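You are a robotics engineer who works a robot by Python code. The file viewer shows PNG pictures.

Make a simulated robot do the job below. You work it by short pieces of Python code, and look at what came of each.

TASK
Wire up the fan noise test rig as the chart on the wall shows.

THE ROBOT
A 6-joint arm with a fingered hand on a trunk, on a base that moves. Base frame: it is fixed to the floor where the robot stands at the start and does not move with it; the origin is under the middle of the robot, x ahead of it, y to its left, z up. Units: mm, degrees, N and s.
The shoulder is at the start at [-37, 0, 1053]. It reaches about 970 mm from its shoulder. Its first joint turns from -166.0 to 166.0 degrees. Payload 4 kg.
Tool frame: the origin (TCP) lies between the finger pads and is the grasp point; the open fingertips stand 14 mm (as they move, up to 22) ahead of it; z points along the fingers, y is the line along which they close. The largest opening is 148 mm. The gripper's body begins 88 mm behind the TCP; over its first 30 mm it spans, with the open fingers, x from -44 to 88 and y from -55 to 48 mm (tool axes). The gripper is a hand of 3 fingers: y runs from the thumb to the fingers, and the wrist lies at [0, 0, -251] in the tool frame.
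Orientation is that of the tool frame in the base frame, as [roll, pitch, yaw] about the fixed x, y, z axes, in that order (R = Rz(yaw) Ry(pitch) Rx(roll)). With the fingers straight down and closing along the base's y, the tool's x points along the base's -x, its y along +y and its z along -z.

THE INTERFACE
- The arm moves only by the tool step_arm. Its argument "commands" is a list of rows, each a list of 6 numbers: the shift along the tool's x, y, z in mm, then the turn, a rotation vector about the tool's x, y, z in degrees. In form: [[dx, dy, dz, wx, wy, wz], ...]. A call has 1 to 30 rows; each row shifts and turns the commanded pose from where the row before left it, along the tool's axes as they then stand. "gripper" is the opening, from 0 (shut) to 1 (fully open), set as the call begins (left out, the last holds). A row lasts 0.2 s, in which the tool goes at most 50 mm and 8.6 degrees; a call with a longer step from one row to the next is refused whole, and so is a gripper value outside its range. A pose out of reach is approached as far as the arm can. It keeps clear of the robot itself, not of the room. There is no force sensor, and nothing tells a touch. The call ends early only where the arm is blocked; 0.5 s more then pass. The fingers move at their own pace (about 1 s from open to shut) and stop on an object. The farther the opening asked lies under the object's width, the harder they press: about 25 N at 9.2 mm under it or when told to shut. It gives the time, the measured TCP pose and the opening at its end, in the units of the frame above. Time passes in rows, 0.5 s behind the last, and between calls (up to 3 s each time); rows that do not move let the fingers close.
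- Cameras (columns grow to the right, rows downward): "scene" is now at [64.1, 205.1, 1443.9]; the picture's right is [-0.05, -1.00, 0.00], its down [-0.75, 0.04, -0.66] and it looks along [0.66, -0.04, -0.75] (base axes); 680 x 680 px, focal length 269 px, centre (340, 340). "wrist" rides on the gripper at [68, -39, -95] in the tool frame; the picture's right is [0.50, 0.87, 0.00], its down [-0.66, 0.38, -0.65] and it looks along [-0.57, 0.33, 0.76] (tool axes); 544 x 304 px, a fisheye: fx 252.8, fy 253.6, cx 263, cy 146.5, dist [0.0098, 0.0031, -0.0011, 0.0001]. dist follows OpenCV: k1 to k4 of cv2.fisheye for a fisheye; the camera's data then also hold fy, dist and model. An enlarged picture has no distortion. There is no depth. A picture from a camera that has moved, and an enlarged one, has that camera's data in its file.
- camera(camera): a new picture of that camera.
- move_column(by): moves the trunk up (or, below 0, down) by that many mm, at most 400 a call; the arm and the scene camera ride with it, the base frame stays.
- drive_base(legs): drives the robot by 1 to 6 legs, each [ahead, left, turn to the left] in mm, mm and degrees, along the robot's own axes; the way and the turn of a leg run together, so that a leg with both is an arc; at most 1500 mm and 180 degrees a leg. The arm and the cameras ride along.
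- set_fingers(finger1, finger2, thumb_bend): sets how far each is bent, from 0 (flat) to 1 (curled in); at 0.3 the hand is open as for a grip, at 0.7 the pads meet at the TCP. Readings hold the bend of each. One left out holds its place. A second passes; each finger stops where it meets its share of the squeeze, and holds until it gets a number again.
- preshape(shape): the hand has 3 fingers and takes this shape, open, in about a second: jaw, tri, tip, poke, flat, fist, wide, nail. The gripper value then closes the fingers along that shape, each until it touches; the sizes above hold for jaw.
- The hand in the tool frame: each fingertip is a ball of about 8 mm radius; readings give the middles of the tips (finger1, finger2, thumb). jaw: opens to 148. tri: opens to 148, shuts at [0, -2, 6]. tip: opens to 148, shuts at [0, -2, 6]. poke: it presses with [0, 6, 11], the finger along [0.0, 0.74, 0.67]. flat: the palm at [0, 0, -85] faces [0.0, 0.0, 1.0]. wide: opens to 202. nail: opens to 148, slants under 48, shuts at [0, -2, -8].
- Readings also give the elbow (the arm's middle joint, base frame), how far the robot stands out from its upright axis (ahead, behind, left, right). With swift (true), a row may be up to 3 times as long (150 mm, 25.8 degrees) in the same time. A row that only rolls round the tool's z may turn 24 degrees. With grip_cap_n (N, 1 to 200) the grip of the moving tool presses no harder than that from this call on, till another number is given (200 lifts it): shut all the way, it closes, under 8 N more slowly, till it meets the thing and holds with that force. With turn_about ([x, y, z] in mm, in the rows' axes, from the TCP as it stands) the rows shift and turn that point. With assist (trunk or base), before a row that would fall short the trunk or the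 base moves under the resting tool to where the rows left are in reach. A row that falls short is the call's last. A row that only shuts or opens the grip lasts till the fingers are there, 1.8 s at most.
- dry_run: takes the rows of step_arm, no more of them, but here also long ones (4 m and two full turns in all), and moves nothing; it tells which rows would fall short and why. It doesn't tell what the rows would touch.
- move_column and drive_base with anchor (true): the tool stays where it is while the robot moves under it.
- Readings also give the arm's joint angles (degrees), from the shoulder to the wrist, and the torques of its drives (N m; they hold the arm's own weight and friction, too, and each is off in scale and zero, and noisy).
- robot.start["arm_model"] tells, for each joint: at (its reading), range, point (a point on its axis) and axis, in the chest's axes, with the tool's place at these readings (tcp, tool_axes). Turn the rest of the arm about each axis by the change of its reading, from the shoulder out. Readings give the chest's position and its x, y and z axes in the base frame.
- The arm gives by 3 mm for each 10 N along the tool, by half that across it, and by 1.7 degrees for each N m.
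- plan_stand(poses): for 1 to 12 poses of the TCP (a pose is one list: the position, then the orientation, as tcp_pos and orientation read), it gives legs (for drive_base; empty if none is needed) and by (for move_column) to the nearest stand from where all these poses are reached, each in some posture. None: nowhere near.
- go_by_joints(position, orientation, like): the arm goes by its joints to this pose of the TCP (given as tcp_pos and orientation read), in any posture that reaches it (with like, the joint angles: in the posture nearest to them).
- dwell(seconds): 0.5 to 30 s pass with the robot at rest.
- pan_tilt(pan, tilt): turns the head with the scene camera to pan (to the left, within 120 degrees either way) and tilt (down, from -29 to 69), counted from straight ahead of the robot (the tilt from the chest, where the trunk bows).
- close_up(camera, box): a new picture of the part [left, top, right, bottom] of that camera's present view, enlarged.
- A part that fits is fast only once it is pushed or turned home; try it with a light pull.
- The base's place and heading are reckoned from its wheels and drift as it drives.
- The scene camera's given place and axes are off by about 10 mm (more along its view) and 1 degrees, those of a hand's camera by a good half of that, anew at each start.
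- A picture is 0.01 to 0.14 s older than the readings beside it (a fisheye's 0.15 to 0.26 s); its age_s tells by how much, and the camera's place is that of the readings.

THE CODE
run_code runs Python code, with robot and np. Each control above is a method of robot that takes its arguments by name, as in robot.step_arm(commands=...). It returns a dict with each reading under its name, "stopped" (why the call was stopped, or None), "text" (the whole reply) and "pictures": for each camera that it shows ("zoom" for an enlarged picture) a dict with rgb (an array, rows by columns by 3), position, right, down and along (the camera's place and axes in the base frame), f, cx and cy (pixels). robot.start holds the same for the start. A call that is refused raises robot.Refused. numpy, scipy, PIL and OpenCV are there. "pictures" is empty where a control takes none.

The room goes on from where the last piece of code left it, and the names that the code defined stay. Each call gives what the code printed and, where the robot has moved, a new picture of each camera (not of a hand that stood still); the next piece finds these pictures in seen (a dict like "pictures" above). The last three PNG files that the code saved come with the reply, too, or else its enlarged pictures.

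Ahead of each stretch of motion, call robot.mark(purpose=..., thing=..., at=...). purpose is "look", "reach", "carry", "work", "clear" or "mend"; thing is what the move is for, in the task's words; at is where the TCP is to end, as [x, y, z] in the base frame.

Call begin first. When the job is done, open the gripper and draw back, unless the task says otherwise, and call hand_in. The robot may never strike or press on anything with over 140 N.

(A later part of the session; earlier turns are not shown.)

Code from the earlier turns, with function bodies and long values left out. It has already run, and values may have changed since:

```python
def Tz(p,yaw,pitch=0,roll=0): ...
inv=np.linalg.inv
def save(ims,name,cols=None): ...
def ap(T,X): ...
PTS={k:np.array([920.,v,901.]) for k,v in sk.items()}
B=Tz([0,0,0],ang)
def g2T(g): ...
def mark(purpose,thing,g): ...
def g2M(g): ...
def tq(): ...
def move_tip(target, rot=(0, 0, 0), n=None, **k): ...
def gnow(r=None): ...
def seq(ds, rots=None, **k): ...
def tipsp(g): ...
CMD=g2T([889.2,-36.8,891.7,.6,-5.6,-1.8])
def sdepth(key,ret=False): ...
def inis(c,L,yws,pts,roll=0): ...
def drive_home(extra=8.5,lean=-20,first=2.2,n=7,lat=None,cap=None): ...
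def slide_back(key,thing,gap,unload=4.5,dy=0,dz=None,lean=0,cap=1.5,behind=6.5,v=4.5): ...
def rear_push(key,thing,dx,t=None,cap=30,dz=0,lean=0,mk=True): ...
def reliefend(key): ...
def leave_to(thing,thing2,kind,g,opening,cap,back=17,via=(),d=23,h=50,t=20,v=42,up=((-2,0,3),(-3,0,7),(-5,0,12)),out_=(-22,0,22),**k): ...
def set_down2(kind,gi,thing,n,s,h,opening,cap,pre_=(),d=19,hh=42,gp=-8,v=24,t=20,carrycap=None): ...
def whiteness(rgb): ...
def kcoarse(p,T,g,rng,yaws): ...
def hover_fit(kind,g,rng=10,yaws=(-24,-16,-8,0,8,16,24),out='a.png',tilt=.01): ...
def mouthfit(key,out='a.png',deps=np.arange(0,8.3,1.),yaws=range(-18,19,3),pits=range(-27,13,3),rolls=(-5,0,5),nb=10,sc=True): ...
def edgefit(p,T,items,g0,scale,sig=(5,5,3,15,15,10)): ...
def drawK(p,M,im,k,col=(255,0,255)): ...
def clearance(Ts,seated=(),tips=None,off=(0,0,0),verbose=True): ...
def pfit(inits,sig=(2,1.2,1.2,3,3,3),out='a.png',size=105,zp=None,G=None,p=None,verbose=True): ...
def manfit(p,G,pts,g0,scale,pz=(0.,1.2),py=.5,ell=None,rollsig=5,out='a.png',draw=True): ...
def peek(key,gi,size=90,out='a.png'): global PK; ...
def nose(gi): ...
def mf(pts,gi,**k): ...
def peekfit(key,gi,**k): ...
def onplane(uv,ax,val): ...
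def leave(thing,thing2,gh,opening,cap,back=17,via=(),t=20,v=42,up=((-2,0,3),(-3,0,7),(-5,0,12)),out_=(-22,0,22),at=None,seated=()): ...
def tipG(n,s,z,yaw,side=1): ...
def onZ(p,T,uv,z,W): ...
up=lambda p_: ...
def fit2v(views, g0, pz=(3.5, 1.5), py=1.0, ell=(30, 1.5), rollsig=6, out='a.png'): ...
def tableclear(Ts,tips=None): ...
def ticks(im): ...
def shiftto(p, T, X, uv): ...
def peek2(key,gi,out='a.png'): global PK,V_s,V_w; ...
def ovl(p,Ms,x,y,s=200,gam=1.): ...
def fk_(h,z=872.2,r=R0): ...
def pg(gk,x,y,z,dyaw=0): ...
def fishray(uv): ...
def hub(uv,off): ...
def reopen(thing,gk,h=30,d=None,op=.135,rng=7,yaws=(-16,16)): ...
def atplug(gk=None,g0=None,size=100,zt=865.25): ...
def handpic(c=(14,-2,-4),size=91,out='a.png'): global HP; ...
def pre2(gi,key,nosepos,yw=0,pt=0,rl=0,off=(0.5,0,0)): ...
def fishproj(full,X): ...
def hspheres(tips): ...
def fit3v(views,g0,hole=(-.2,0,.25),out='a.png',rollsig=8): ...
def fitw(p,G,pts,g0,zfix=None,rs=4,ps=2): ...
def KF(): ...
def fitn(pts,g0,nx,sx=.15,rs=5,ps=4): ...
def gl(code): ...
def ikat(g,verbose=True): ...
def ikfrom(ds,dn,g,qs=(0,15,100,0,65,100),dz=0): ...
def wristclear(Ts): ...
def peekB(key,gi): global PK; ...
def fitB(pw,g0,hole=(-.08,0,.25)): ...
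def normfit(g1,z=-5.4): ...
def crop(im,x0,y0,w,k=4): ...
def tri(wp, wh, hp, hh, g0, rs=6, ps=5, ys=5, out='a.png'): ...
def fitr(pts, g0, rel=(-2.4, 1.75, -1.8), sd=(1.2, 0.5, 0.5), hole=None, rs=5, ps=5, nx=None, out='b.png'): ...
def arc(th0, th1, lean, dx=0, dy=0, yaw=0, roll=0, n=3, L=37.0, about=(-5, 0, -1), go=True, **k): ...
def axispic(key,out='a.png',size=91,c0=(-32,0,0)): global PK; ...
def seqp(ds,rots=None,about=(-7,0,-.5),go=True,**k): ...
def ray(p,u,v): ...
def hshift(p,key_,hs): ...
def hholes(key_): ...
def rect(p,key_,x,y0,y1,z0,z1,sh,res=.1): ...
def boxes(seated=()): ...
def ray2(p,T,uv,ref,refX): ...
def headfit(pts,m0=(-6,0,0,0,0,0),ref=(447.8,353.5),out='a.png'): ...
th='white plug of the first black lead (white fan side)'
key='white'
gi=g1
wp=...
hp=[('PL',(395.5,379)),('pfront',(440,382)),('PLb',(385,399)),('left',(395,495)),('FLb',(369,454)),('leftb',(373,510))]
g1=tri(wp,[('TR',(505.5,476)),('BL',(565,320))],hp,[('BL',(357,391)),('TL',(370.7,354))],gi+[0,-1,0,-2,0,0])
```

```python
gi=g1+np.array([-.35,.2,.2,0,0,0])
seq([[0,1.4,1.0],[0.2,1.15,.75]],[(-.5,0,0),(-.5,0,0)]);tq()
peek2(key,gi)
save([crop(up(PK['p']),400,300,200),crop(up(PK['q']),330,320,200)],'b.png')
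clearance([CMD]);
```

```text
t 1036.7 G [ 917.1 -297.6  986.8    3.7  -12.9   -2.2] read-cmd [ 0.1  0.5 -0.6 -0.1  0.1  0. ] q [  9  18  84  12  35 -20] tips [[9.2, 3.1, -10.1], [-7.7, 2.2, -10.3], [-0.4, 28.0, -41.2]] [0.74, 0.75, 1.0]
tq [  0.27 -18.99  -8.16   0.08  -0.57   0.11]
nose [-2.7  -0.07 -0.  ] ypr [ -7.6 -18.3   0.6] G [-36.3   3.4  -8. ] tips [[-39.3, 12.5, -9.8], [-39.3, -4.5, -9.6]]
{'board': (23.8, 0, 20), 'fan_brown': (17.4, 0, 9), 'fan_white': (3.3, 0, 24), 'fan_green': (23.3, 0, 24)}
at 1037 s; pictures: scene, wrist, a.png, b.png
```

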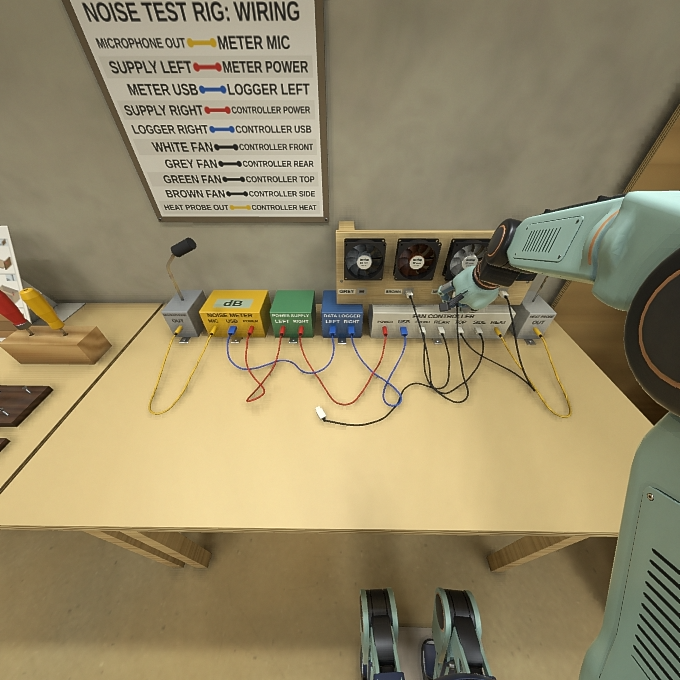

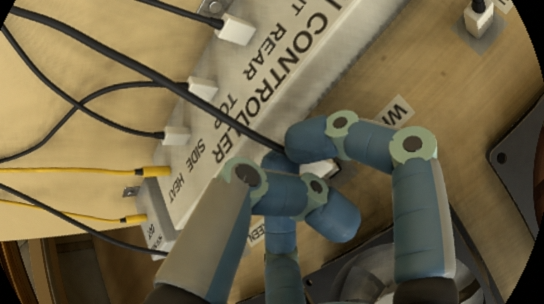

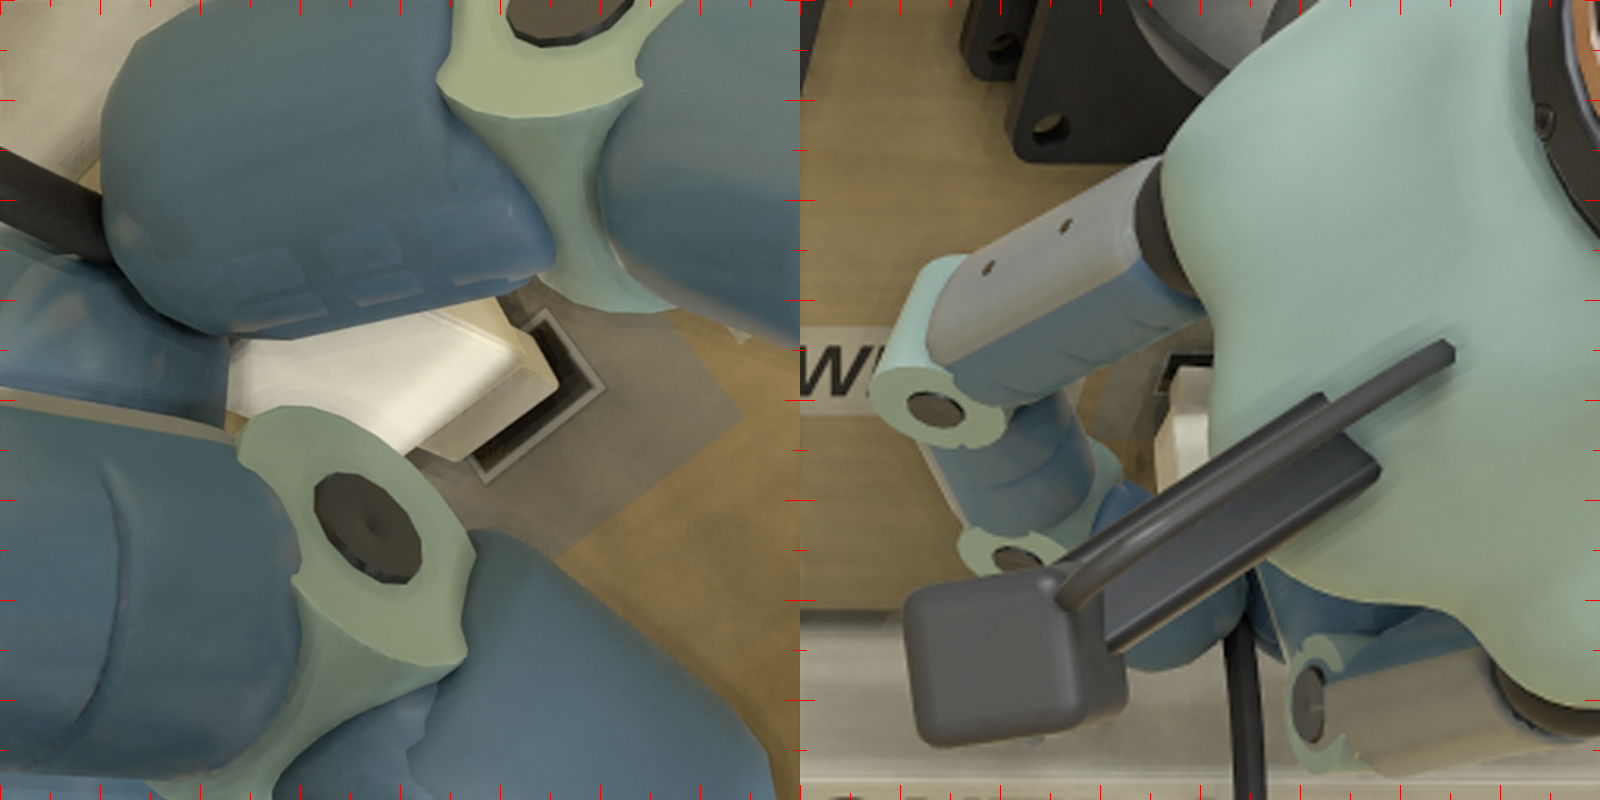

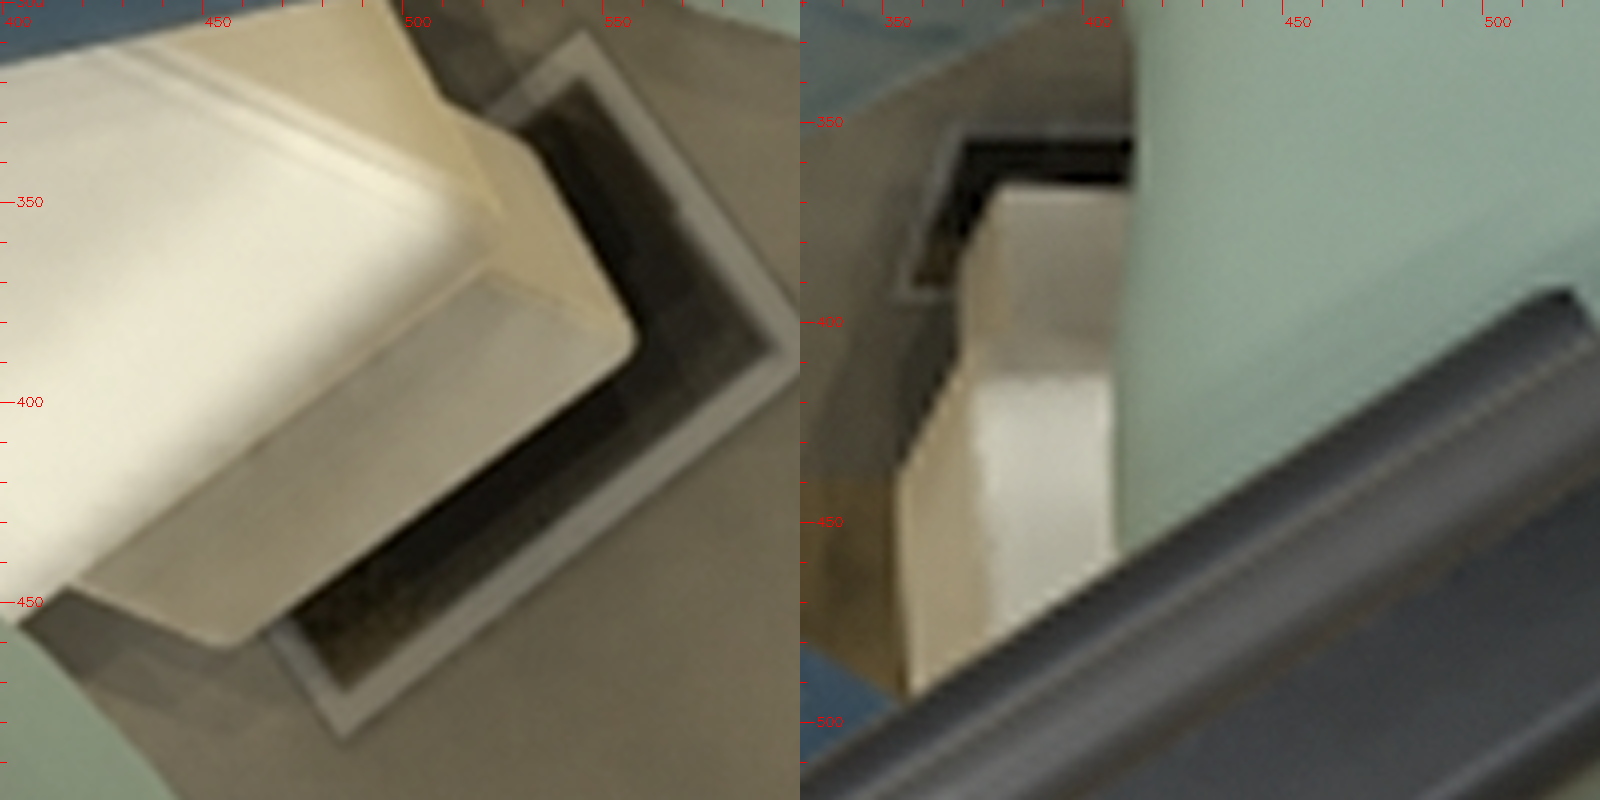

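```python
Tw=B@inv(PK['E'])@Tz(PTS[key],0);Th=B@Tz(PTS[key],0)
for nm,uw,uh in(('PL',(560.5,385.5),(378.5,365.5)),('PLb',(532.5,336),(368,385))):
    a,da=ray2(PK['p'],Tw,uw,(592,387),(5.52,2.95));b,db=ray2(PK['q'],Th,uh,(370.5,354),(5.52,2.95))
    s_=np.linalg.lstsq((da-db)[:,None],b-a,rcond=None)[0][0];print(nm,a,da,b,db,'d',s_,a+s_*da,b+s_*db)
wp=[('PR',(455.5,462.5)),('PL',(560.5,385.5)),('PLb',(532.5,336)),('FL',(524,357)),('left',(440,313)),('pright',(417,446)),('front',(405,454))]
hp=[('PL',(378.5,365.5)),('pfront',(410,367)),('PLb',(368,385)),('left',(378,480)),('FLb',(353.5,440)),('leftb',(357,490))]
g1=tri(wp,[('TR',(485.5,472.5)),('BL',(544.5,318.5)),('TL',(592,387))],hp,[('BL',(357,391)),('TL',(370.5,354))],gi,out=None);print(ap(g2M(g1),[-29,0,0]))
```

```text
PL [3.6  1.44] [0.47 0.24] [3.92 1.14] [0.48 0.62] d 0.7762795157728992 [3.97 1.63] [4.3  1.62]
PLb [ 4.13 -2.66] [0.46 0.27] [ 4.49 -1.96] [0.48 0.62] d -1.9943856833535512 [ 3.21 -3.19] [ 3.54 -3.2 ]
shift [-0.02 -0.  ] res [ 0.1 -0.9 -0.5  1.9  0.4 -1.1]
shift [1.   0.53] res [ 0.7  0.1 -0.7 -0.1]
gi [ 27.8  -4.6  -1.3 -11.   -4.9   0.1] sd [0.2 0.1 0.1 0.3 0.4 0.3] res [ 2.6  1.   1.4  1.9 -0.3 -1.   5.5 -0.9  1.5 -0.6  4.   2.5 -0.6  0.7  0.9  3.9 -1.6  0.9 -0.4 -3.7 -0.1  0.1  0.   0.3 -0.1 -0.1] [[-32.5, 7.7, 3.2], [-30.2, -9.0, 2.9]]
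nose [-1.16 -0.82 -0.46] ypr [ -8.2 -17.9   0.8] G [-36.3   3.4  -8. ] tips [[-39.3, 12.5, -9.8], [-39.3, -4.5, -9.6]]
[-0.57  0.9  -3.76]
at 1037 s; pictures: none, as the robot has not moved
```

```python
peek2(key,gi,out='c.png')
save([crop(up(PK['p']),500,300,100,8),crop(up(PK['q']),340,340,100,8)],'a.png')
```

```text
nose [-2.7  -0.07 -0.  ] ypr [ -7.6 -18.3   0.6] G [-36.3   3.4  -8. ] tips [[-39.3, 12.5, -9.8], [-39.3, -4.5, -9.6]]
at 1037 s; pictures: c.png, b.png, a.png
```

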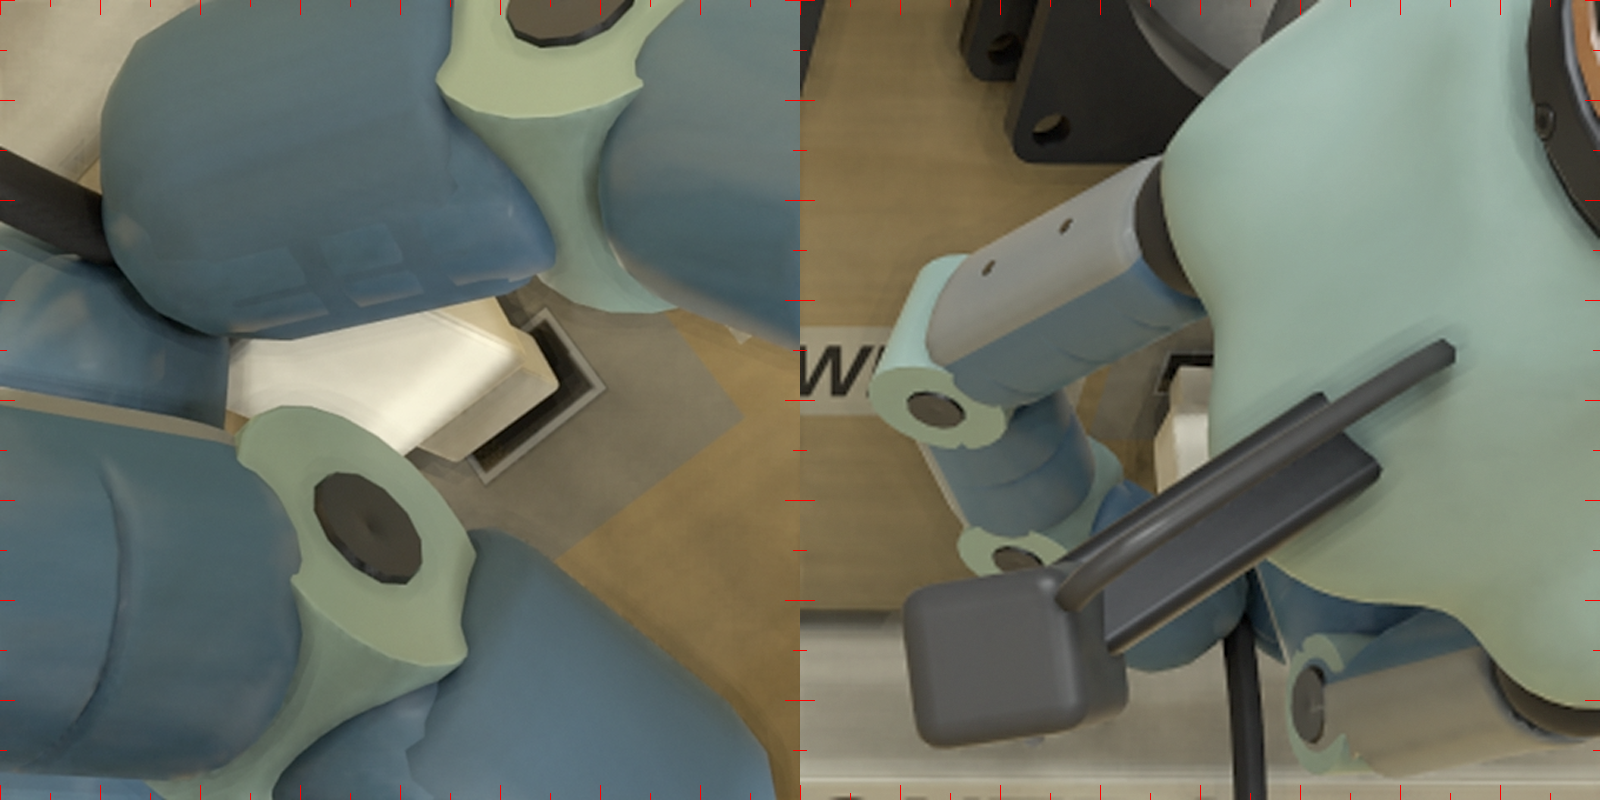

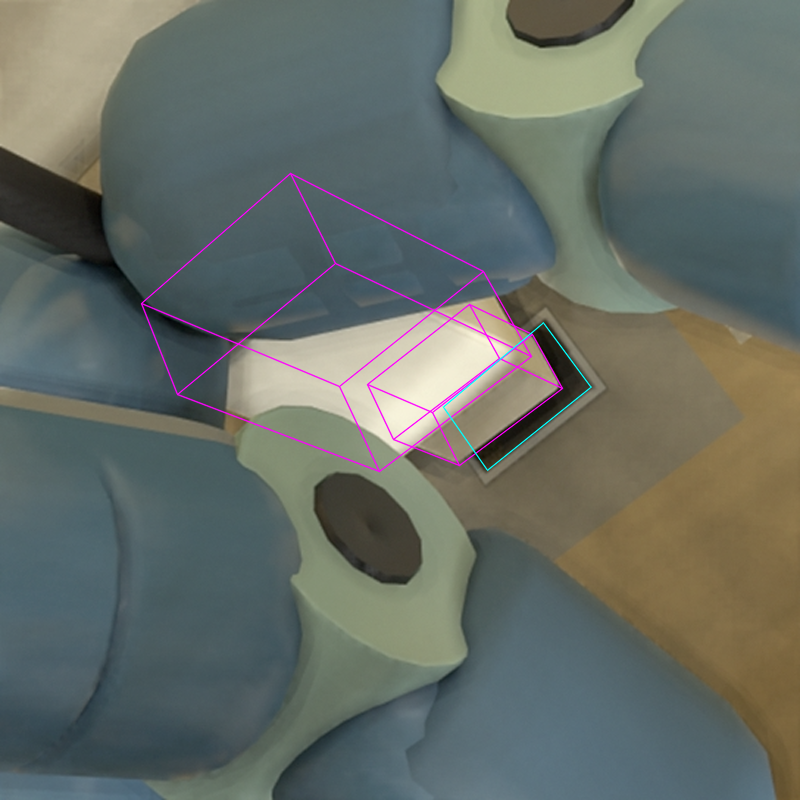

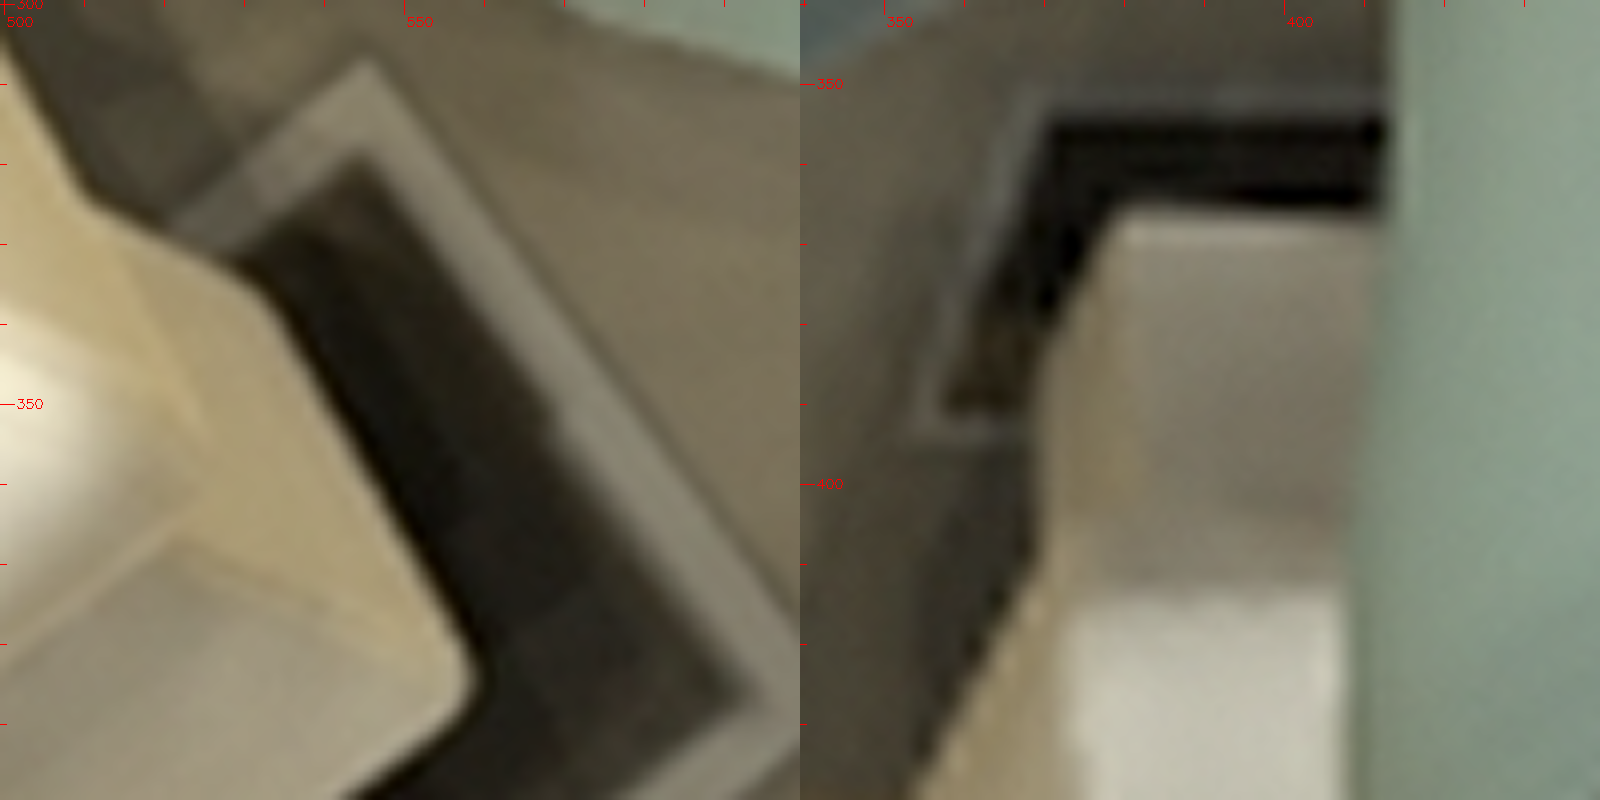

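```python
seqp([[.1,.15,.45],[1.5,0,0],[1.4,0,0]],about=(0,0,0))
peek2(key,gi)
save([crop(up(PK['p']),400,300,200),crop(up(PK['q']),330,320,200)],'b.png')
```

```text
[3.3, 3.0, 1.7, 0.7]
sim ok True n 3 end [  9.  18.  83.  12.  35. -20.   0.] min [  9.  18.  83.  12.  35. -20.   0.] max [  9.  18.  83.  12.  35. -20.   0.] min|J6| 35.0 maxstep [0. 0. 0. 0. 0. 0.]
t 1037.6 G [ 920.1 -297.5  987.2    3.7  -12.9   -2.2] read-cmd [-0.6 -0.4 -0.9 -0.1  0.1  0. ] q [  9  18  83  11  35 -20] tips [[9.2, 3.1, -10.1], [-7.7, 2.2, -10.3], [-0.4, 28.0, -41.2]] [0.74, 0.75, 1.0]
tq [  0.34 -18.67  -7.92   0.11  -0.52   0.06]
nose [-1.6   0.3   0.71] ypr [ -7.5 -18.3   0.2] G [-35.2   3.8  -7.3] tips [[-38.2, 12.8, -9.2], [-38.2, -4.1, -8.8]]
at 1038 s; pictures: scene, wrist, a.png, b.png
```

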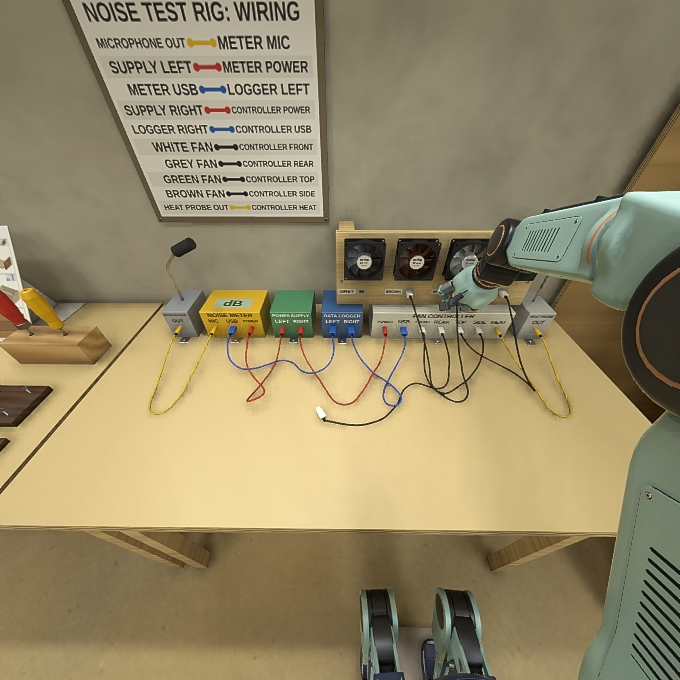

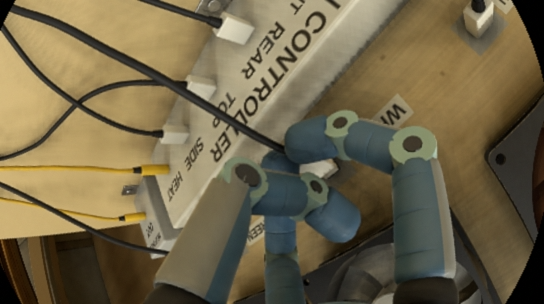

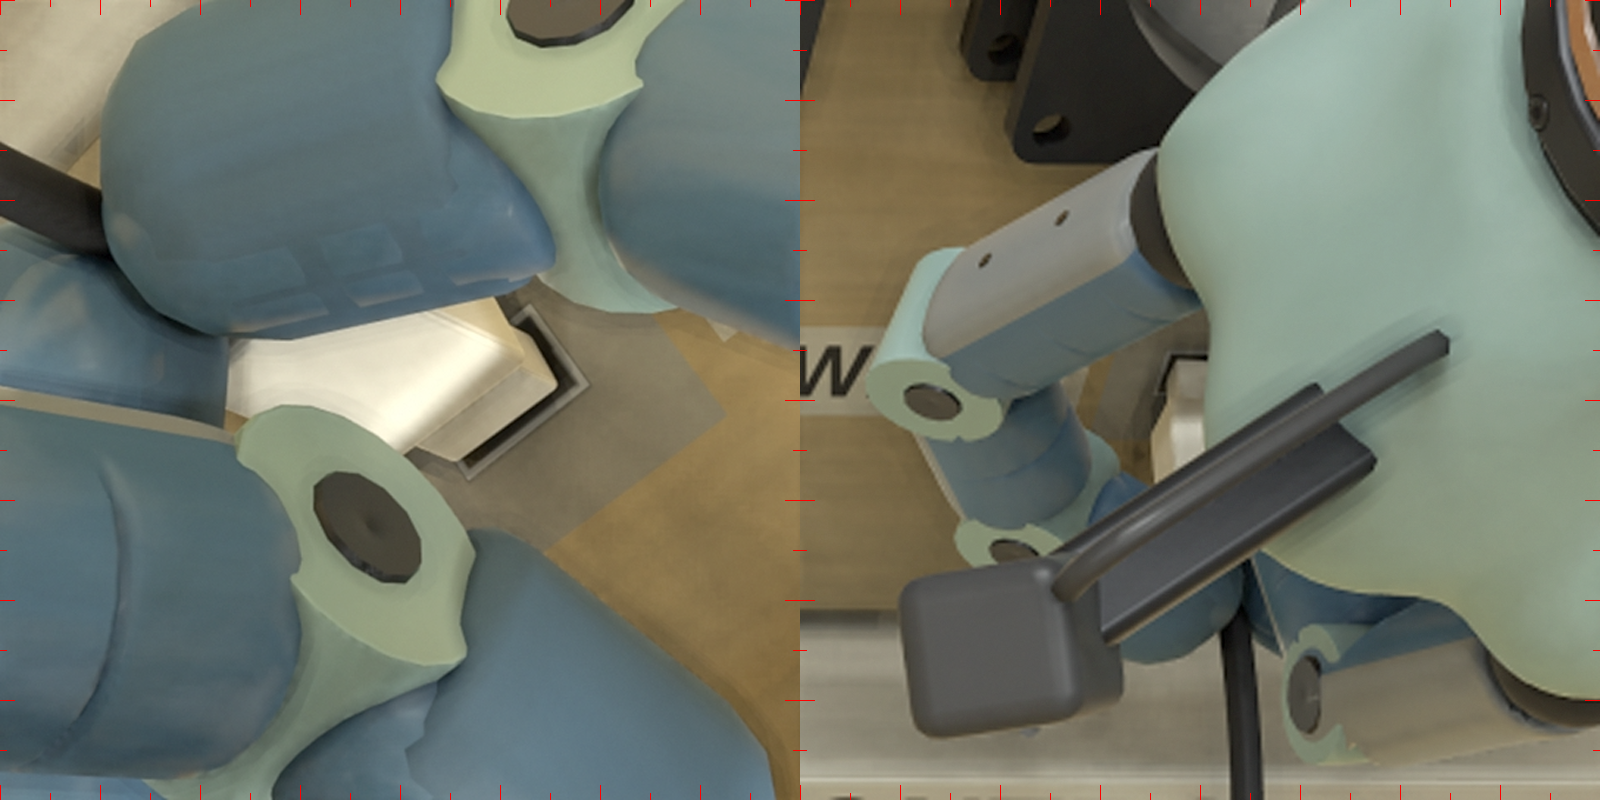

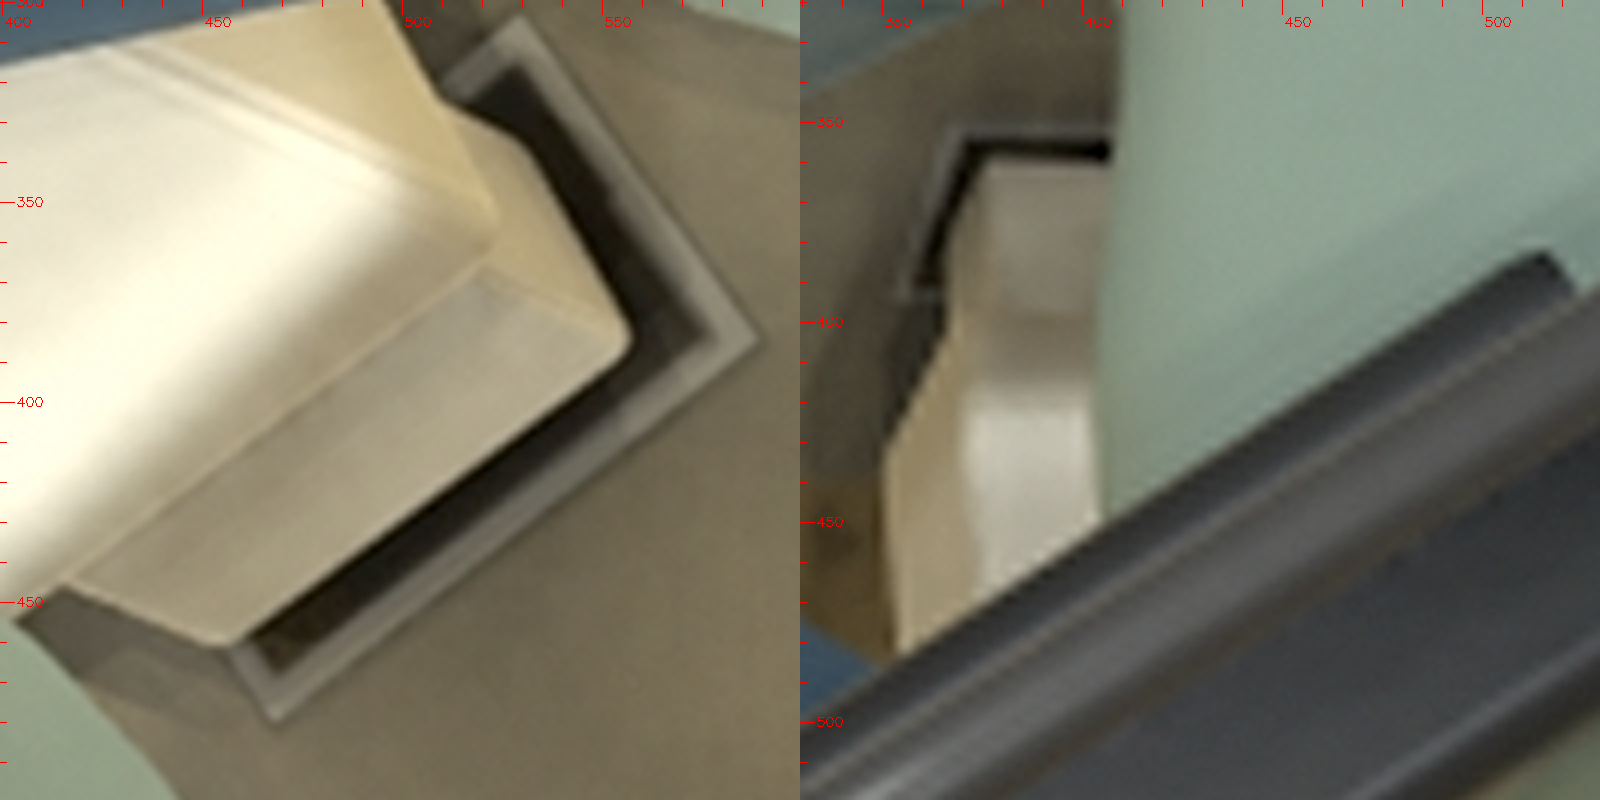

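```python
seqp([[1.0,-.05,-.05],[1.0,-.05,-.05]],about=(0,0,0))
peek2(key,gi)
save([crop(up(PK['p']),400,300,200),crop(up(PK['q']),330,320,200)],'b.png')
```

```text
[0.7, -0.0, -0.7]
sim ok True n 2 end [  9.  18.  82.  11.  36. -20.   0.] min [  9.  18.  82.  11.  35. -20.   0.] max [  9.  18.  83.  12.  36. -20.   0.] min|J6| 35.0 maxstep [0. 0. 0. 0. 0. 0.]
t 1038.3 G [ 922.1 -297.6  987.1    3.7  -12.9   -2.2] read-cmd [-1.9 -1.9 -1.9 -0.1  0.1  0. ] q [  9  18  83  11  36 -20] tips [[9.2, 3.1, -10.1], [-7.5, 1.0, -9.8], [-0.4, 28.0, -41.2]] [0.75, 0.75, 1.0]
tq [  0.44 -19.26  -8.54   0.15  -0.87   0.06]
nose [-0.17  0.27  0.53] ypr [ -7.4 -18.4   0.2] G [-33.8   3.7  -7.6] tips [[-36.7, 12.7, -9.4], [-37.5, -4.1, -10.1]]
at 1038 s; pictures: scene, wrist, a.png, b.png
```

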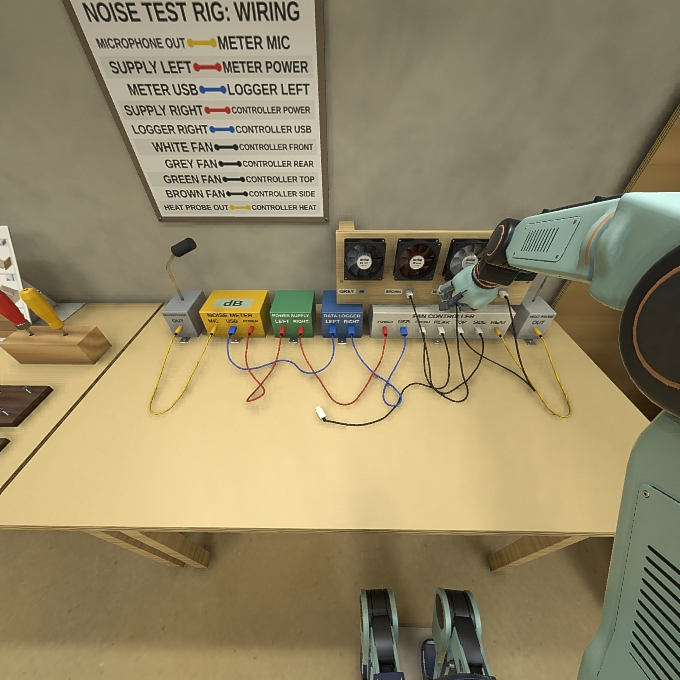

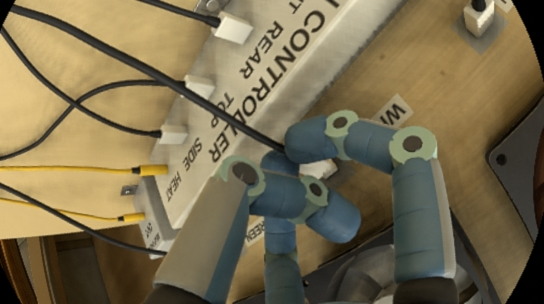

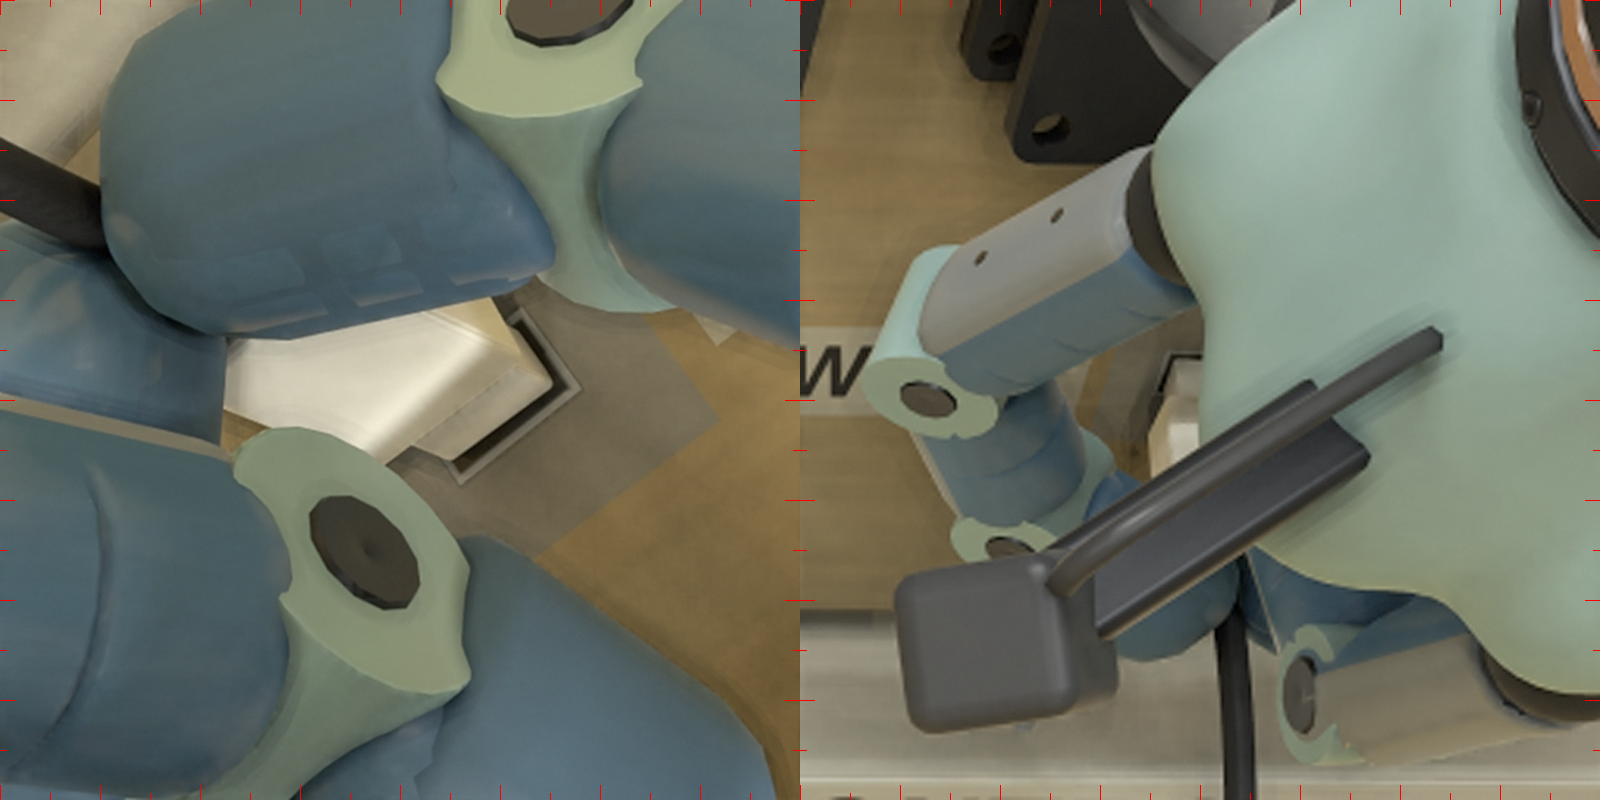

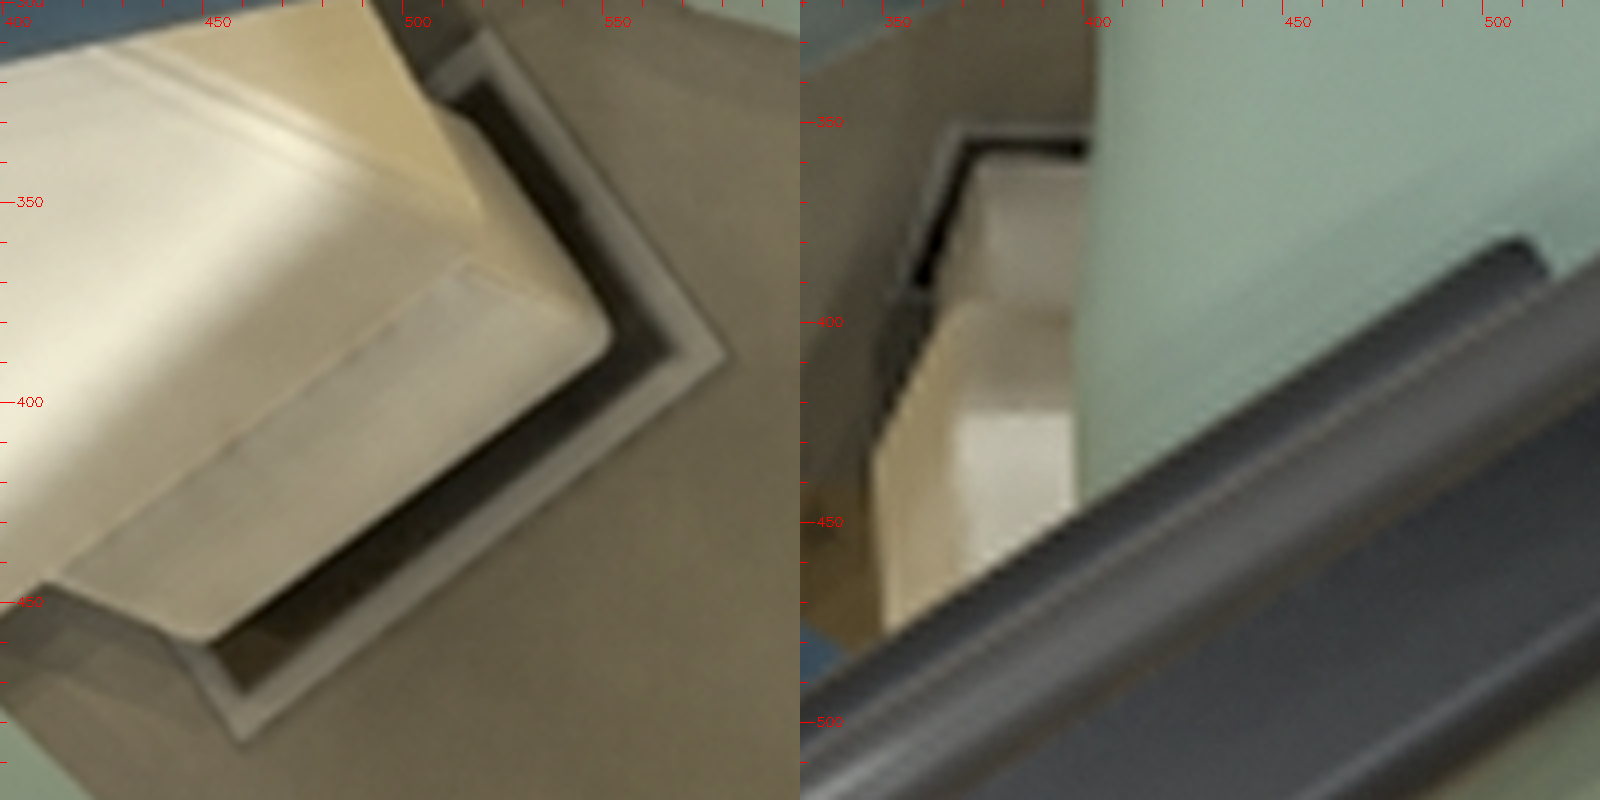

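```python
arc(18,12,-4,dx=0.,dy=-4.6,yaw=-3.7,roll=.5,n=3,about=(-3.5,1,-2),grip_cap_n=26)
peek2(key,np.array([26,1,-2.,0,3,0]))
save([crop(up(PK['p']),370,300,200),crop(up(PK['q']),330,320,200)],'b.png')
```

```text
[-0.1, 1.0, 2.5, 4.5]
sim ok True n 3 end [  9.  16.  86.  11.  29. -17.   0.] min [  9.  16.  82.  11.  29. -20.   0.] max [  9.  18.  86.  11.  36. -17.   0.] min|J6| 29.0 maxstep [0. 1. 2. 0. 2. 1.]
t 1039.4 G [ 920.8 -302.4  991.    -0.1  -16.9   -1.8] read-cmd [-2.8 -0.2 -1.5  0.1  0.1 -0.1] q [  9  16  87  12  29 -17] tips [[9.0, 2.0, -9.9], [-7.6, 1.2, -10.6], [0.8, 27.5, -39.1]] [0.75, 0.76, 1.0]
tq [  0.57 -18.86  -8.95   0.06  -0.91   0.08]
nose [-0.95  0.55  4.14] ypr [ -0.1 -13.9  -1.8] G [-34.3  -0.4  -3.4] tips [[-37.3, 8.6, -6.2], [-38.6, -8.0, -5.6]]
at 1039 s; pictures: scene, wrist, a.png, b.png
```

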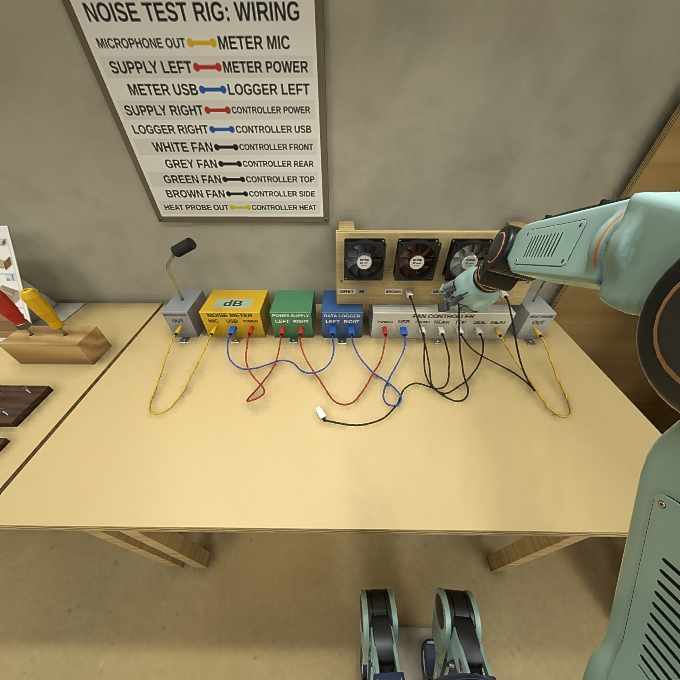

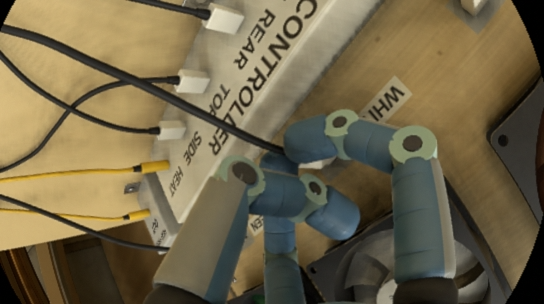

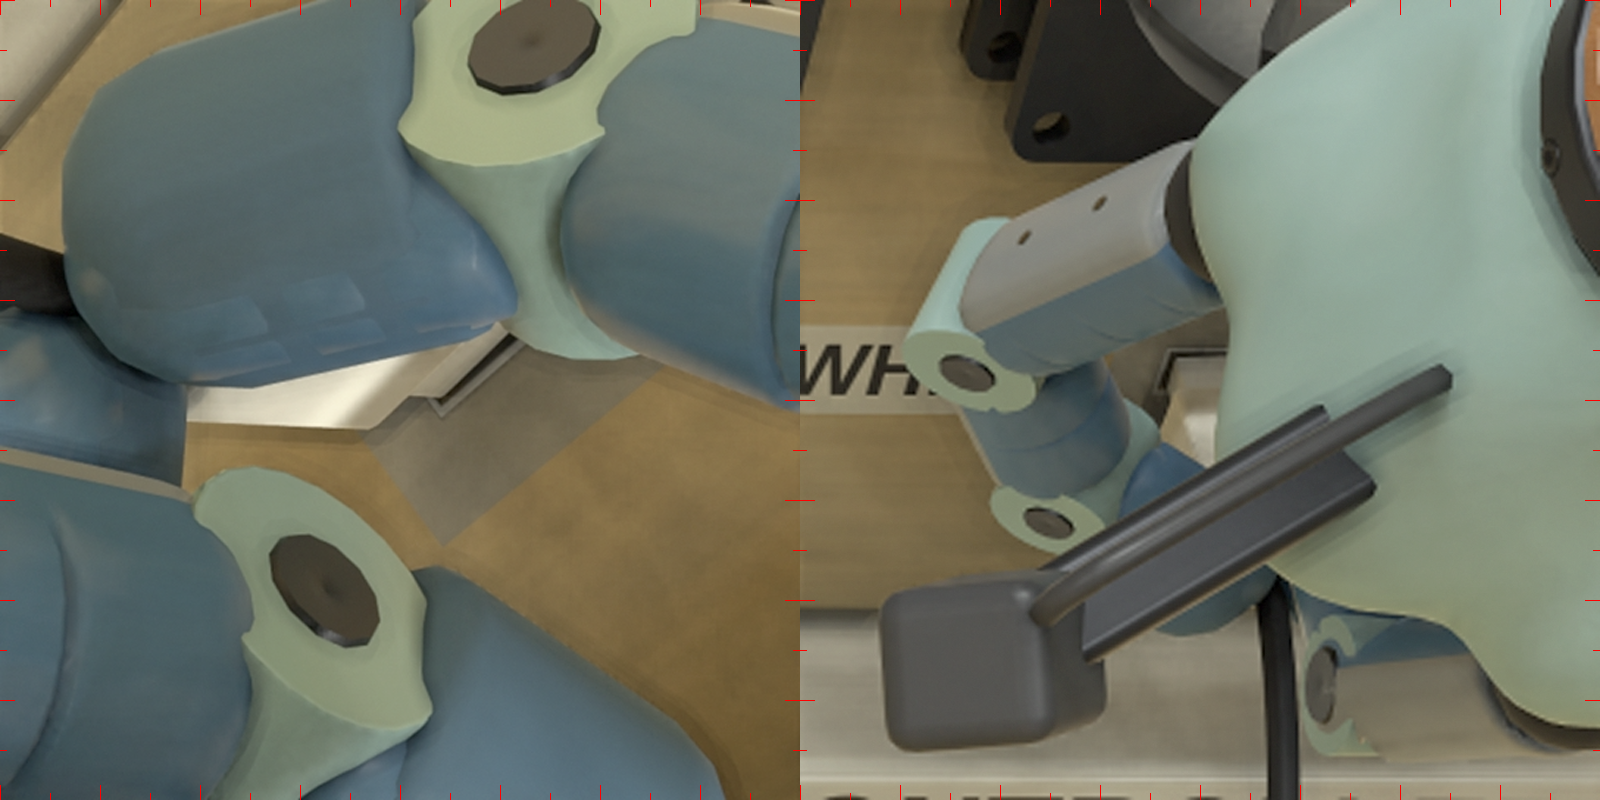

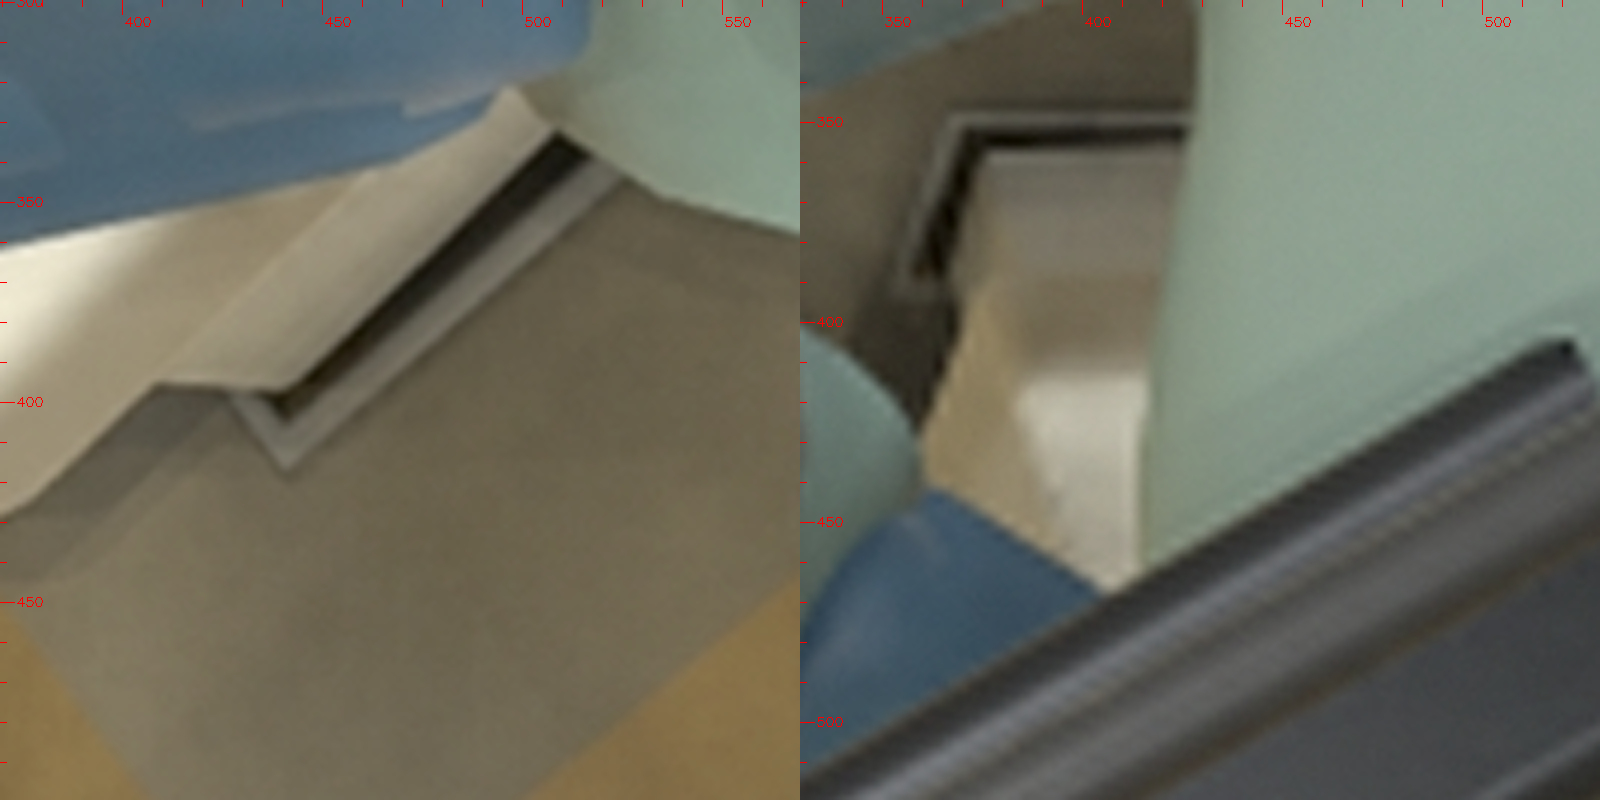

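```python
wp=[('FR',(374,430)),('pright',(412,395.5)),('pright',(438,397.5)),('right',(190,422)),('front',(400,403)),('front',(460,344))]
g1=fitr(wp,np.array([26,1,-3,0,4,-1.]),rel=(-3,1.3,-3),sd=(2,1,1),hole=(-.2,-.1,.2))
print(onplane((441,397.5),0,0),onplane((441,405),0,0),onplane((508,333),0,0),onplane((517,339),0,0))
```

```text
[27.   0.6 -6.  -2.   5.9 -1.6] sd [0.3 0.2 0.2 1.2 0.9 1. ] res [ 0.5 -2.1 -1.1 -0.2 -0.3  0.5  0.  -0.1  0.4  0.6  0.3 -0.1 -0.1  0.3] relief [-1.9  1.6 -3.1]
nose [ 1.22 -0.26  0.2 ] ypr [ -2.2 -11.1  -2.8] G [-34.3  -0.4  -3.4] tips [[-37.3, 8.6, -6.2], [-38.6, -8.0, -5.6]]
[ 0.   -5.19  2.59] [ 0.   -5.57  3.01] [0.   2.39 2.3 ] [0.   2.65 3.06]
at 1039 s; pictures: b.png
```

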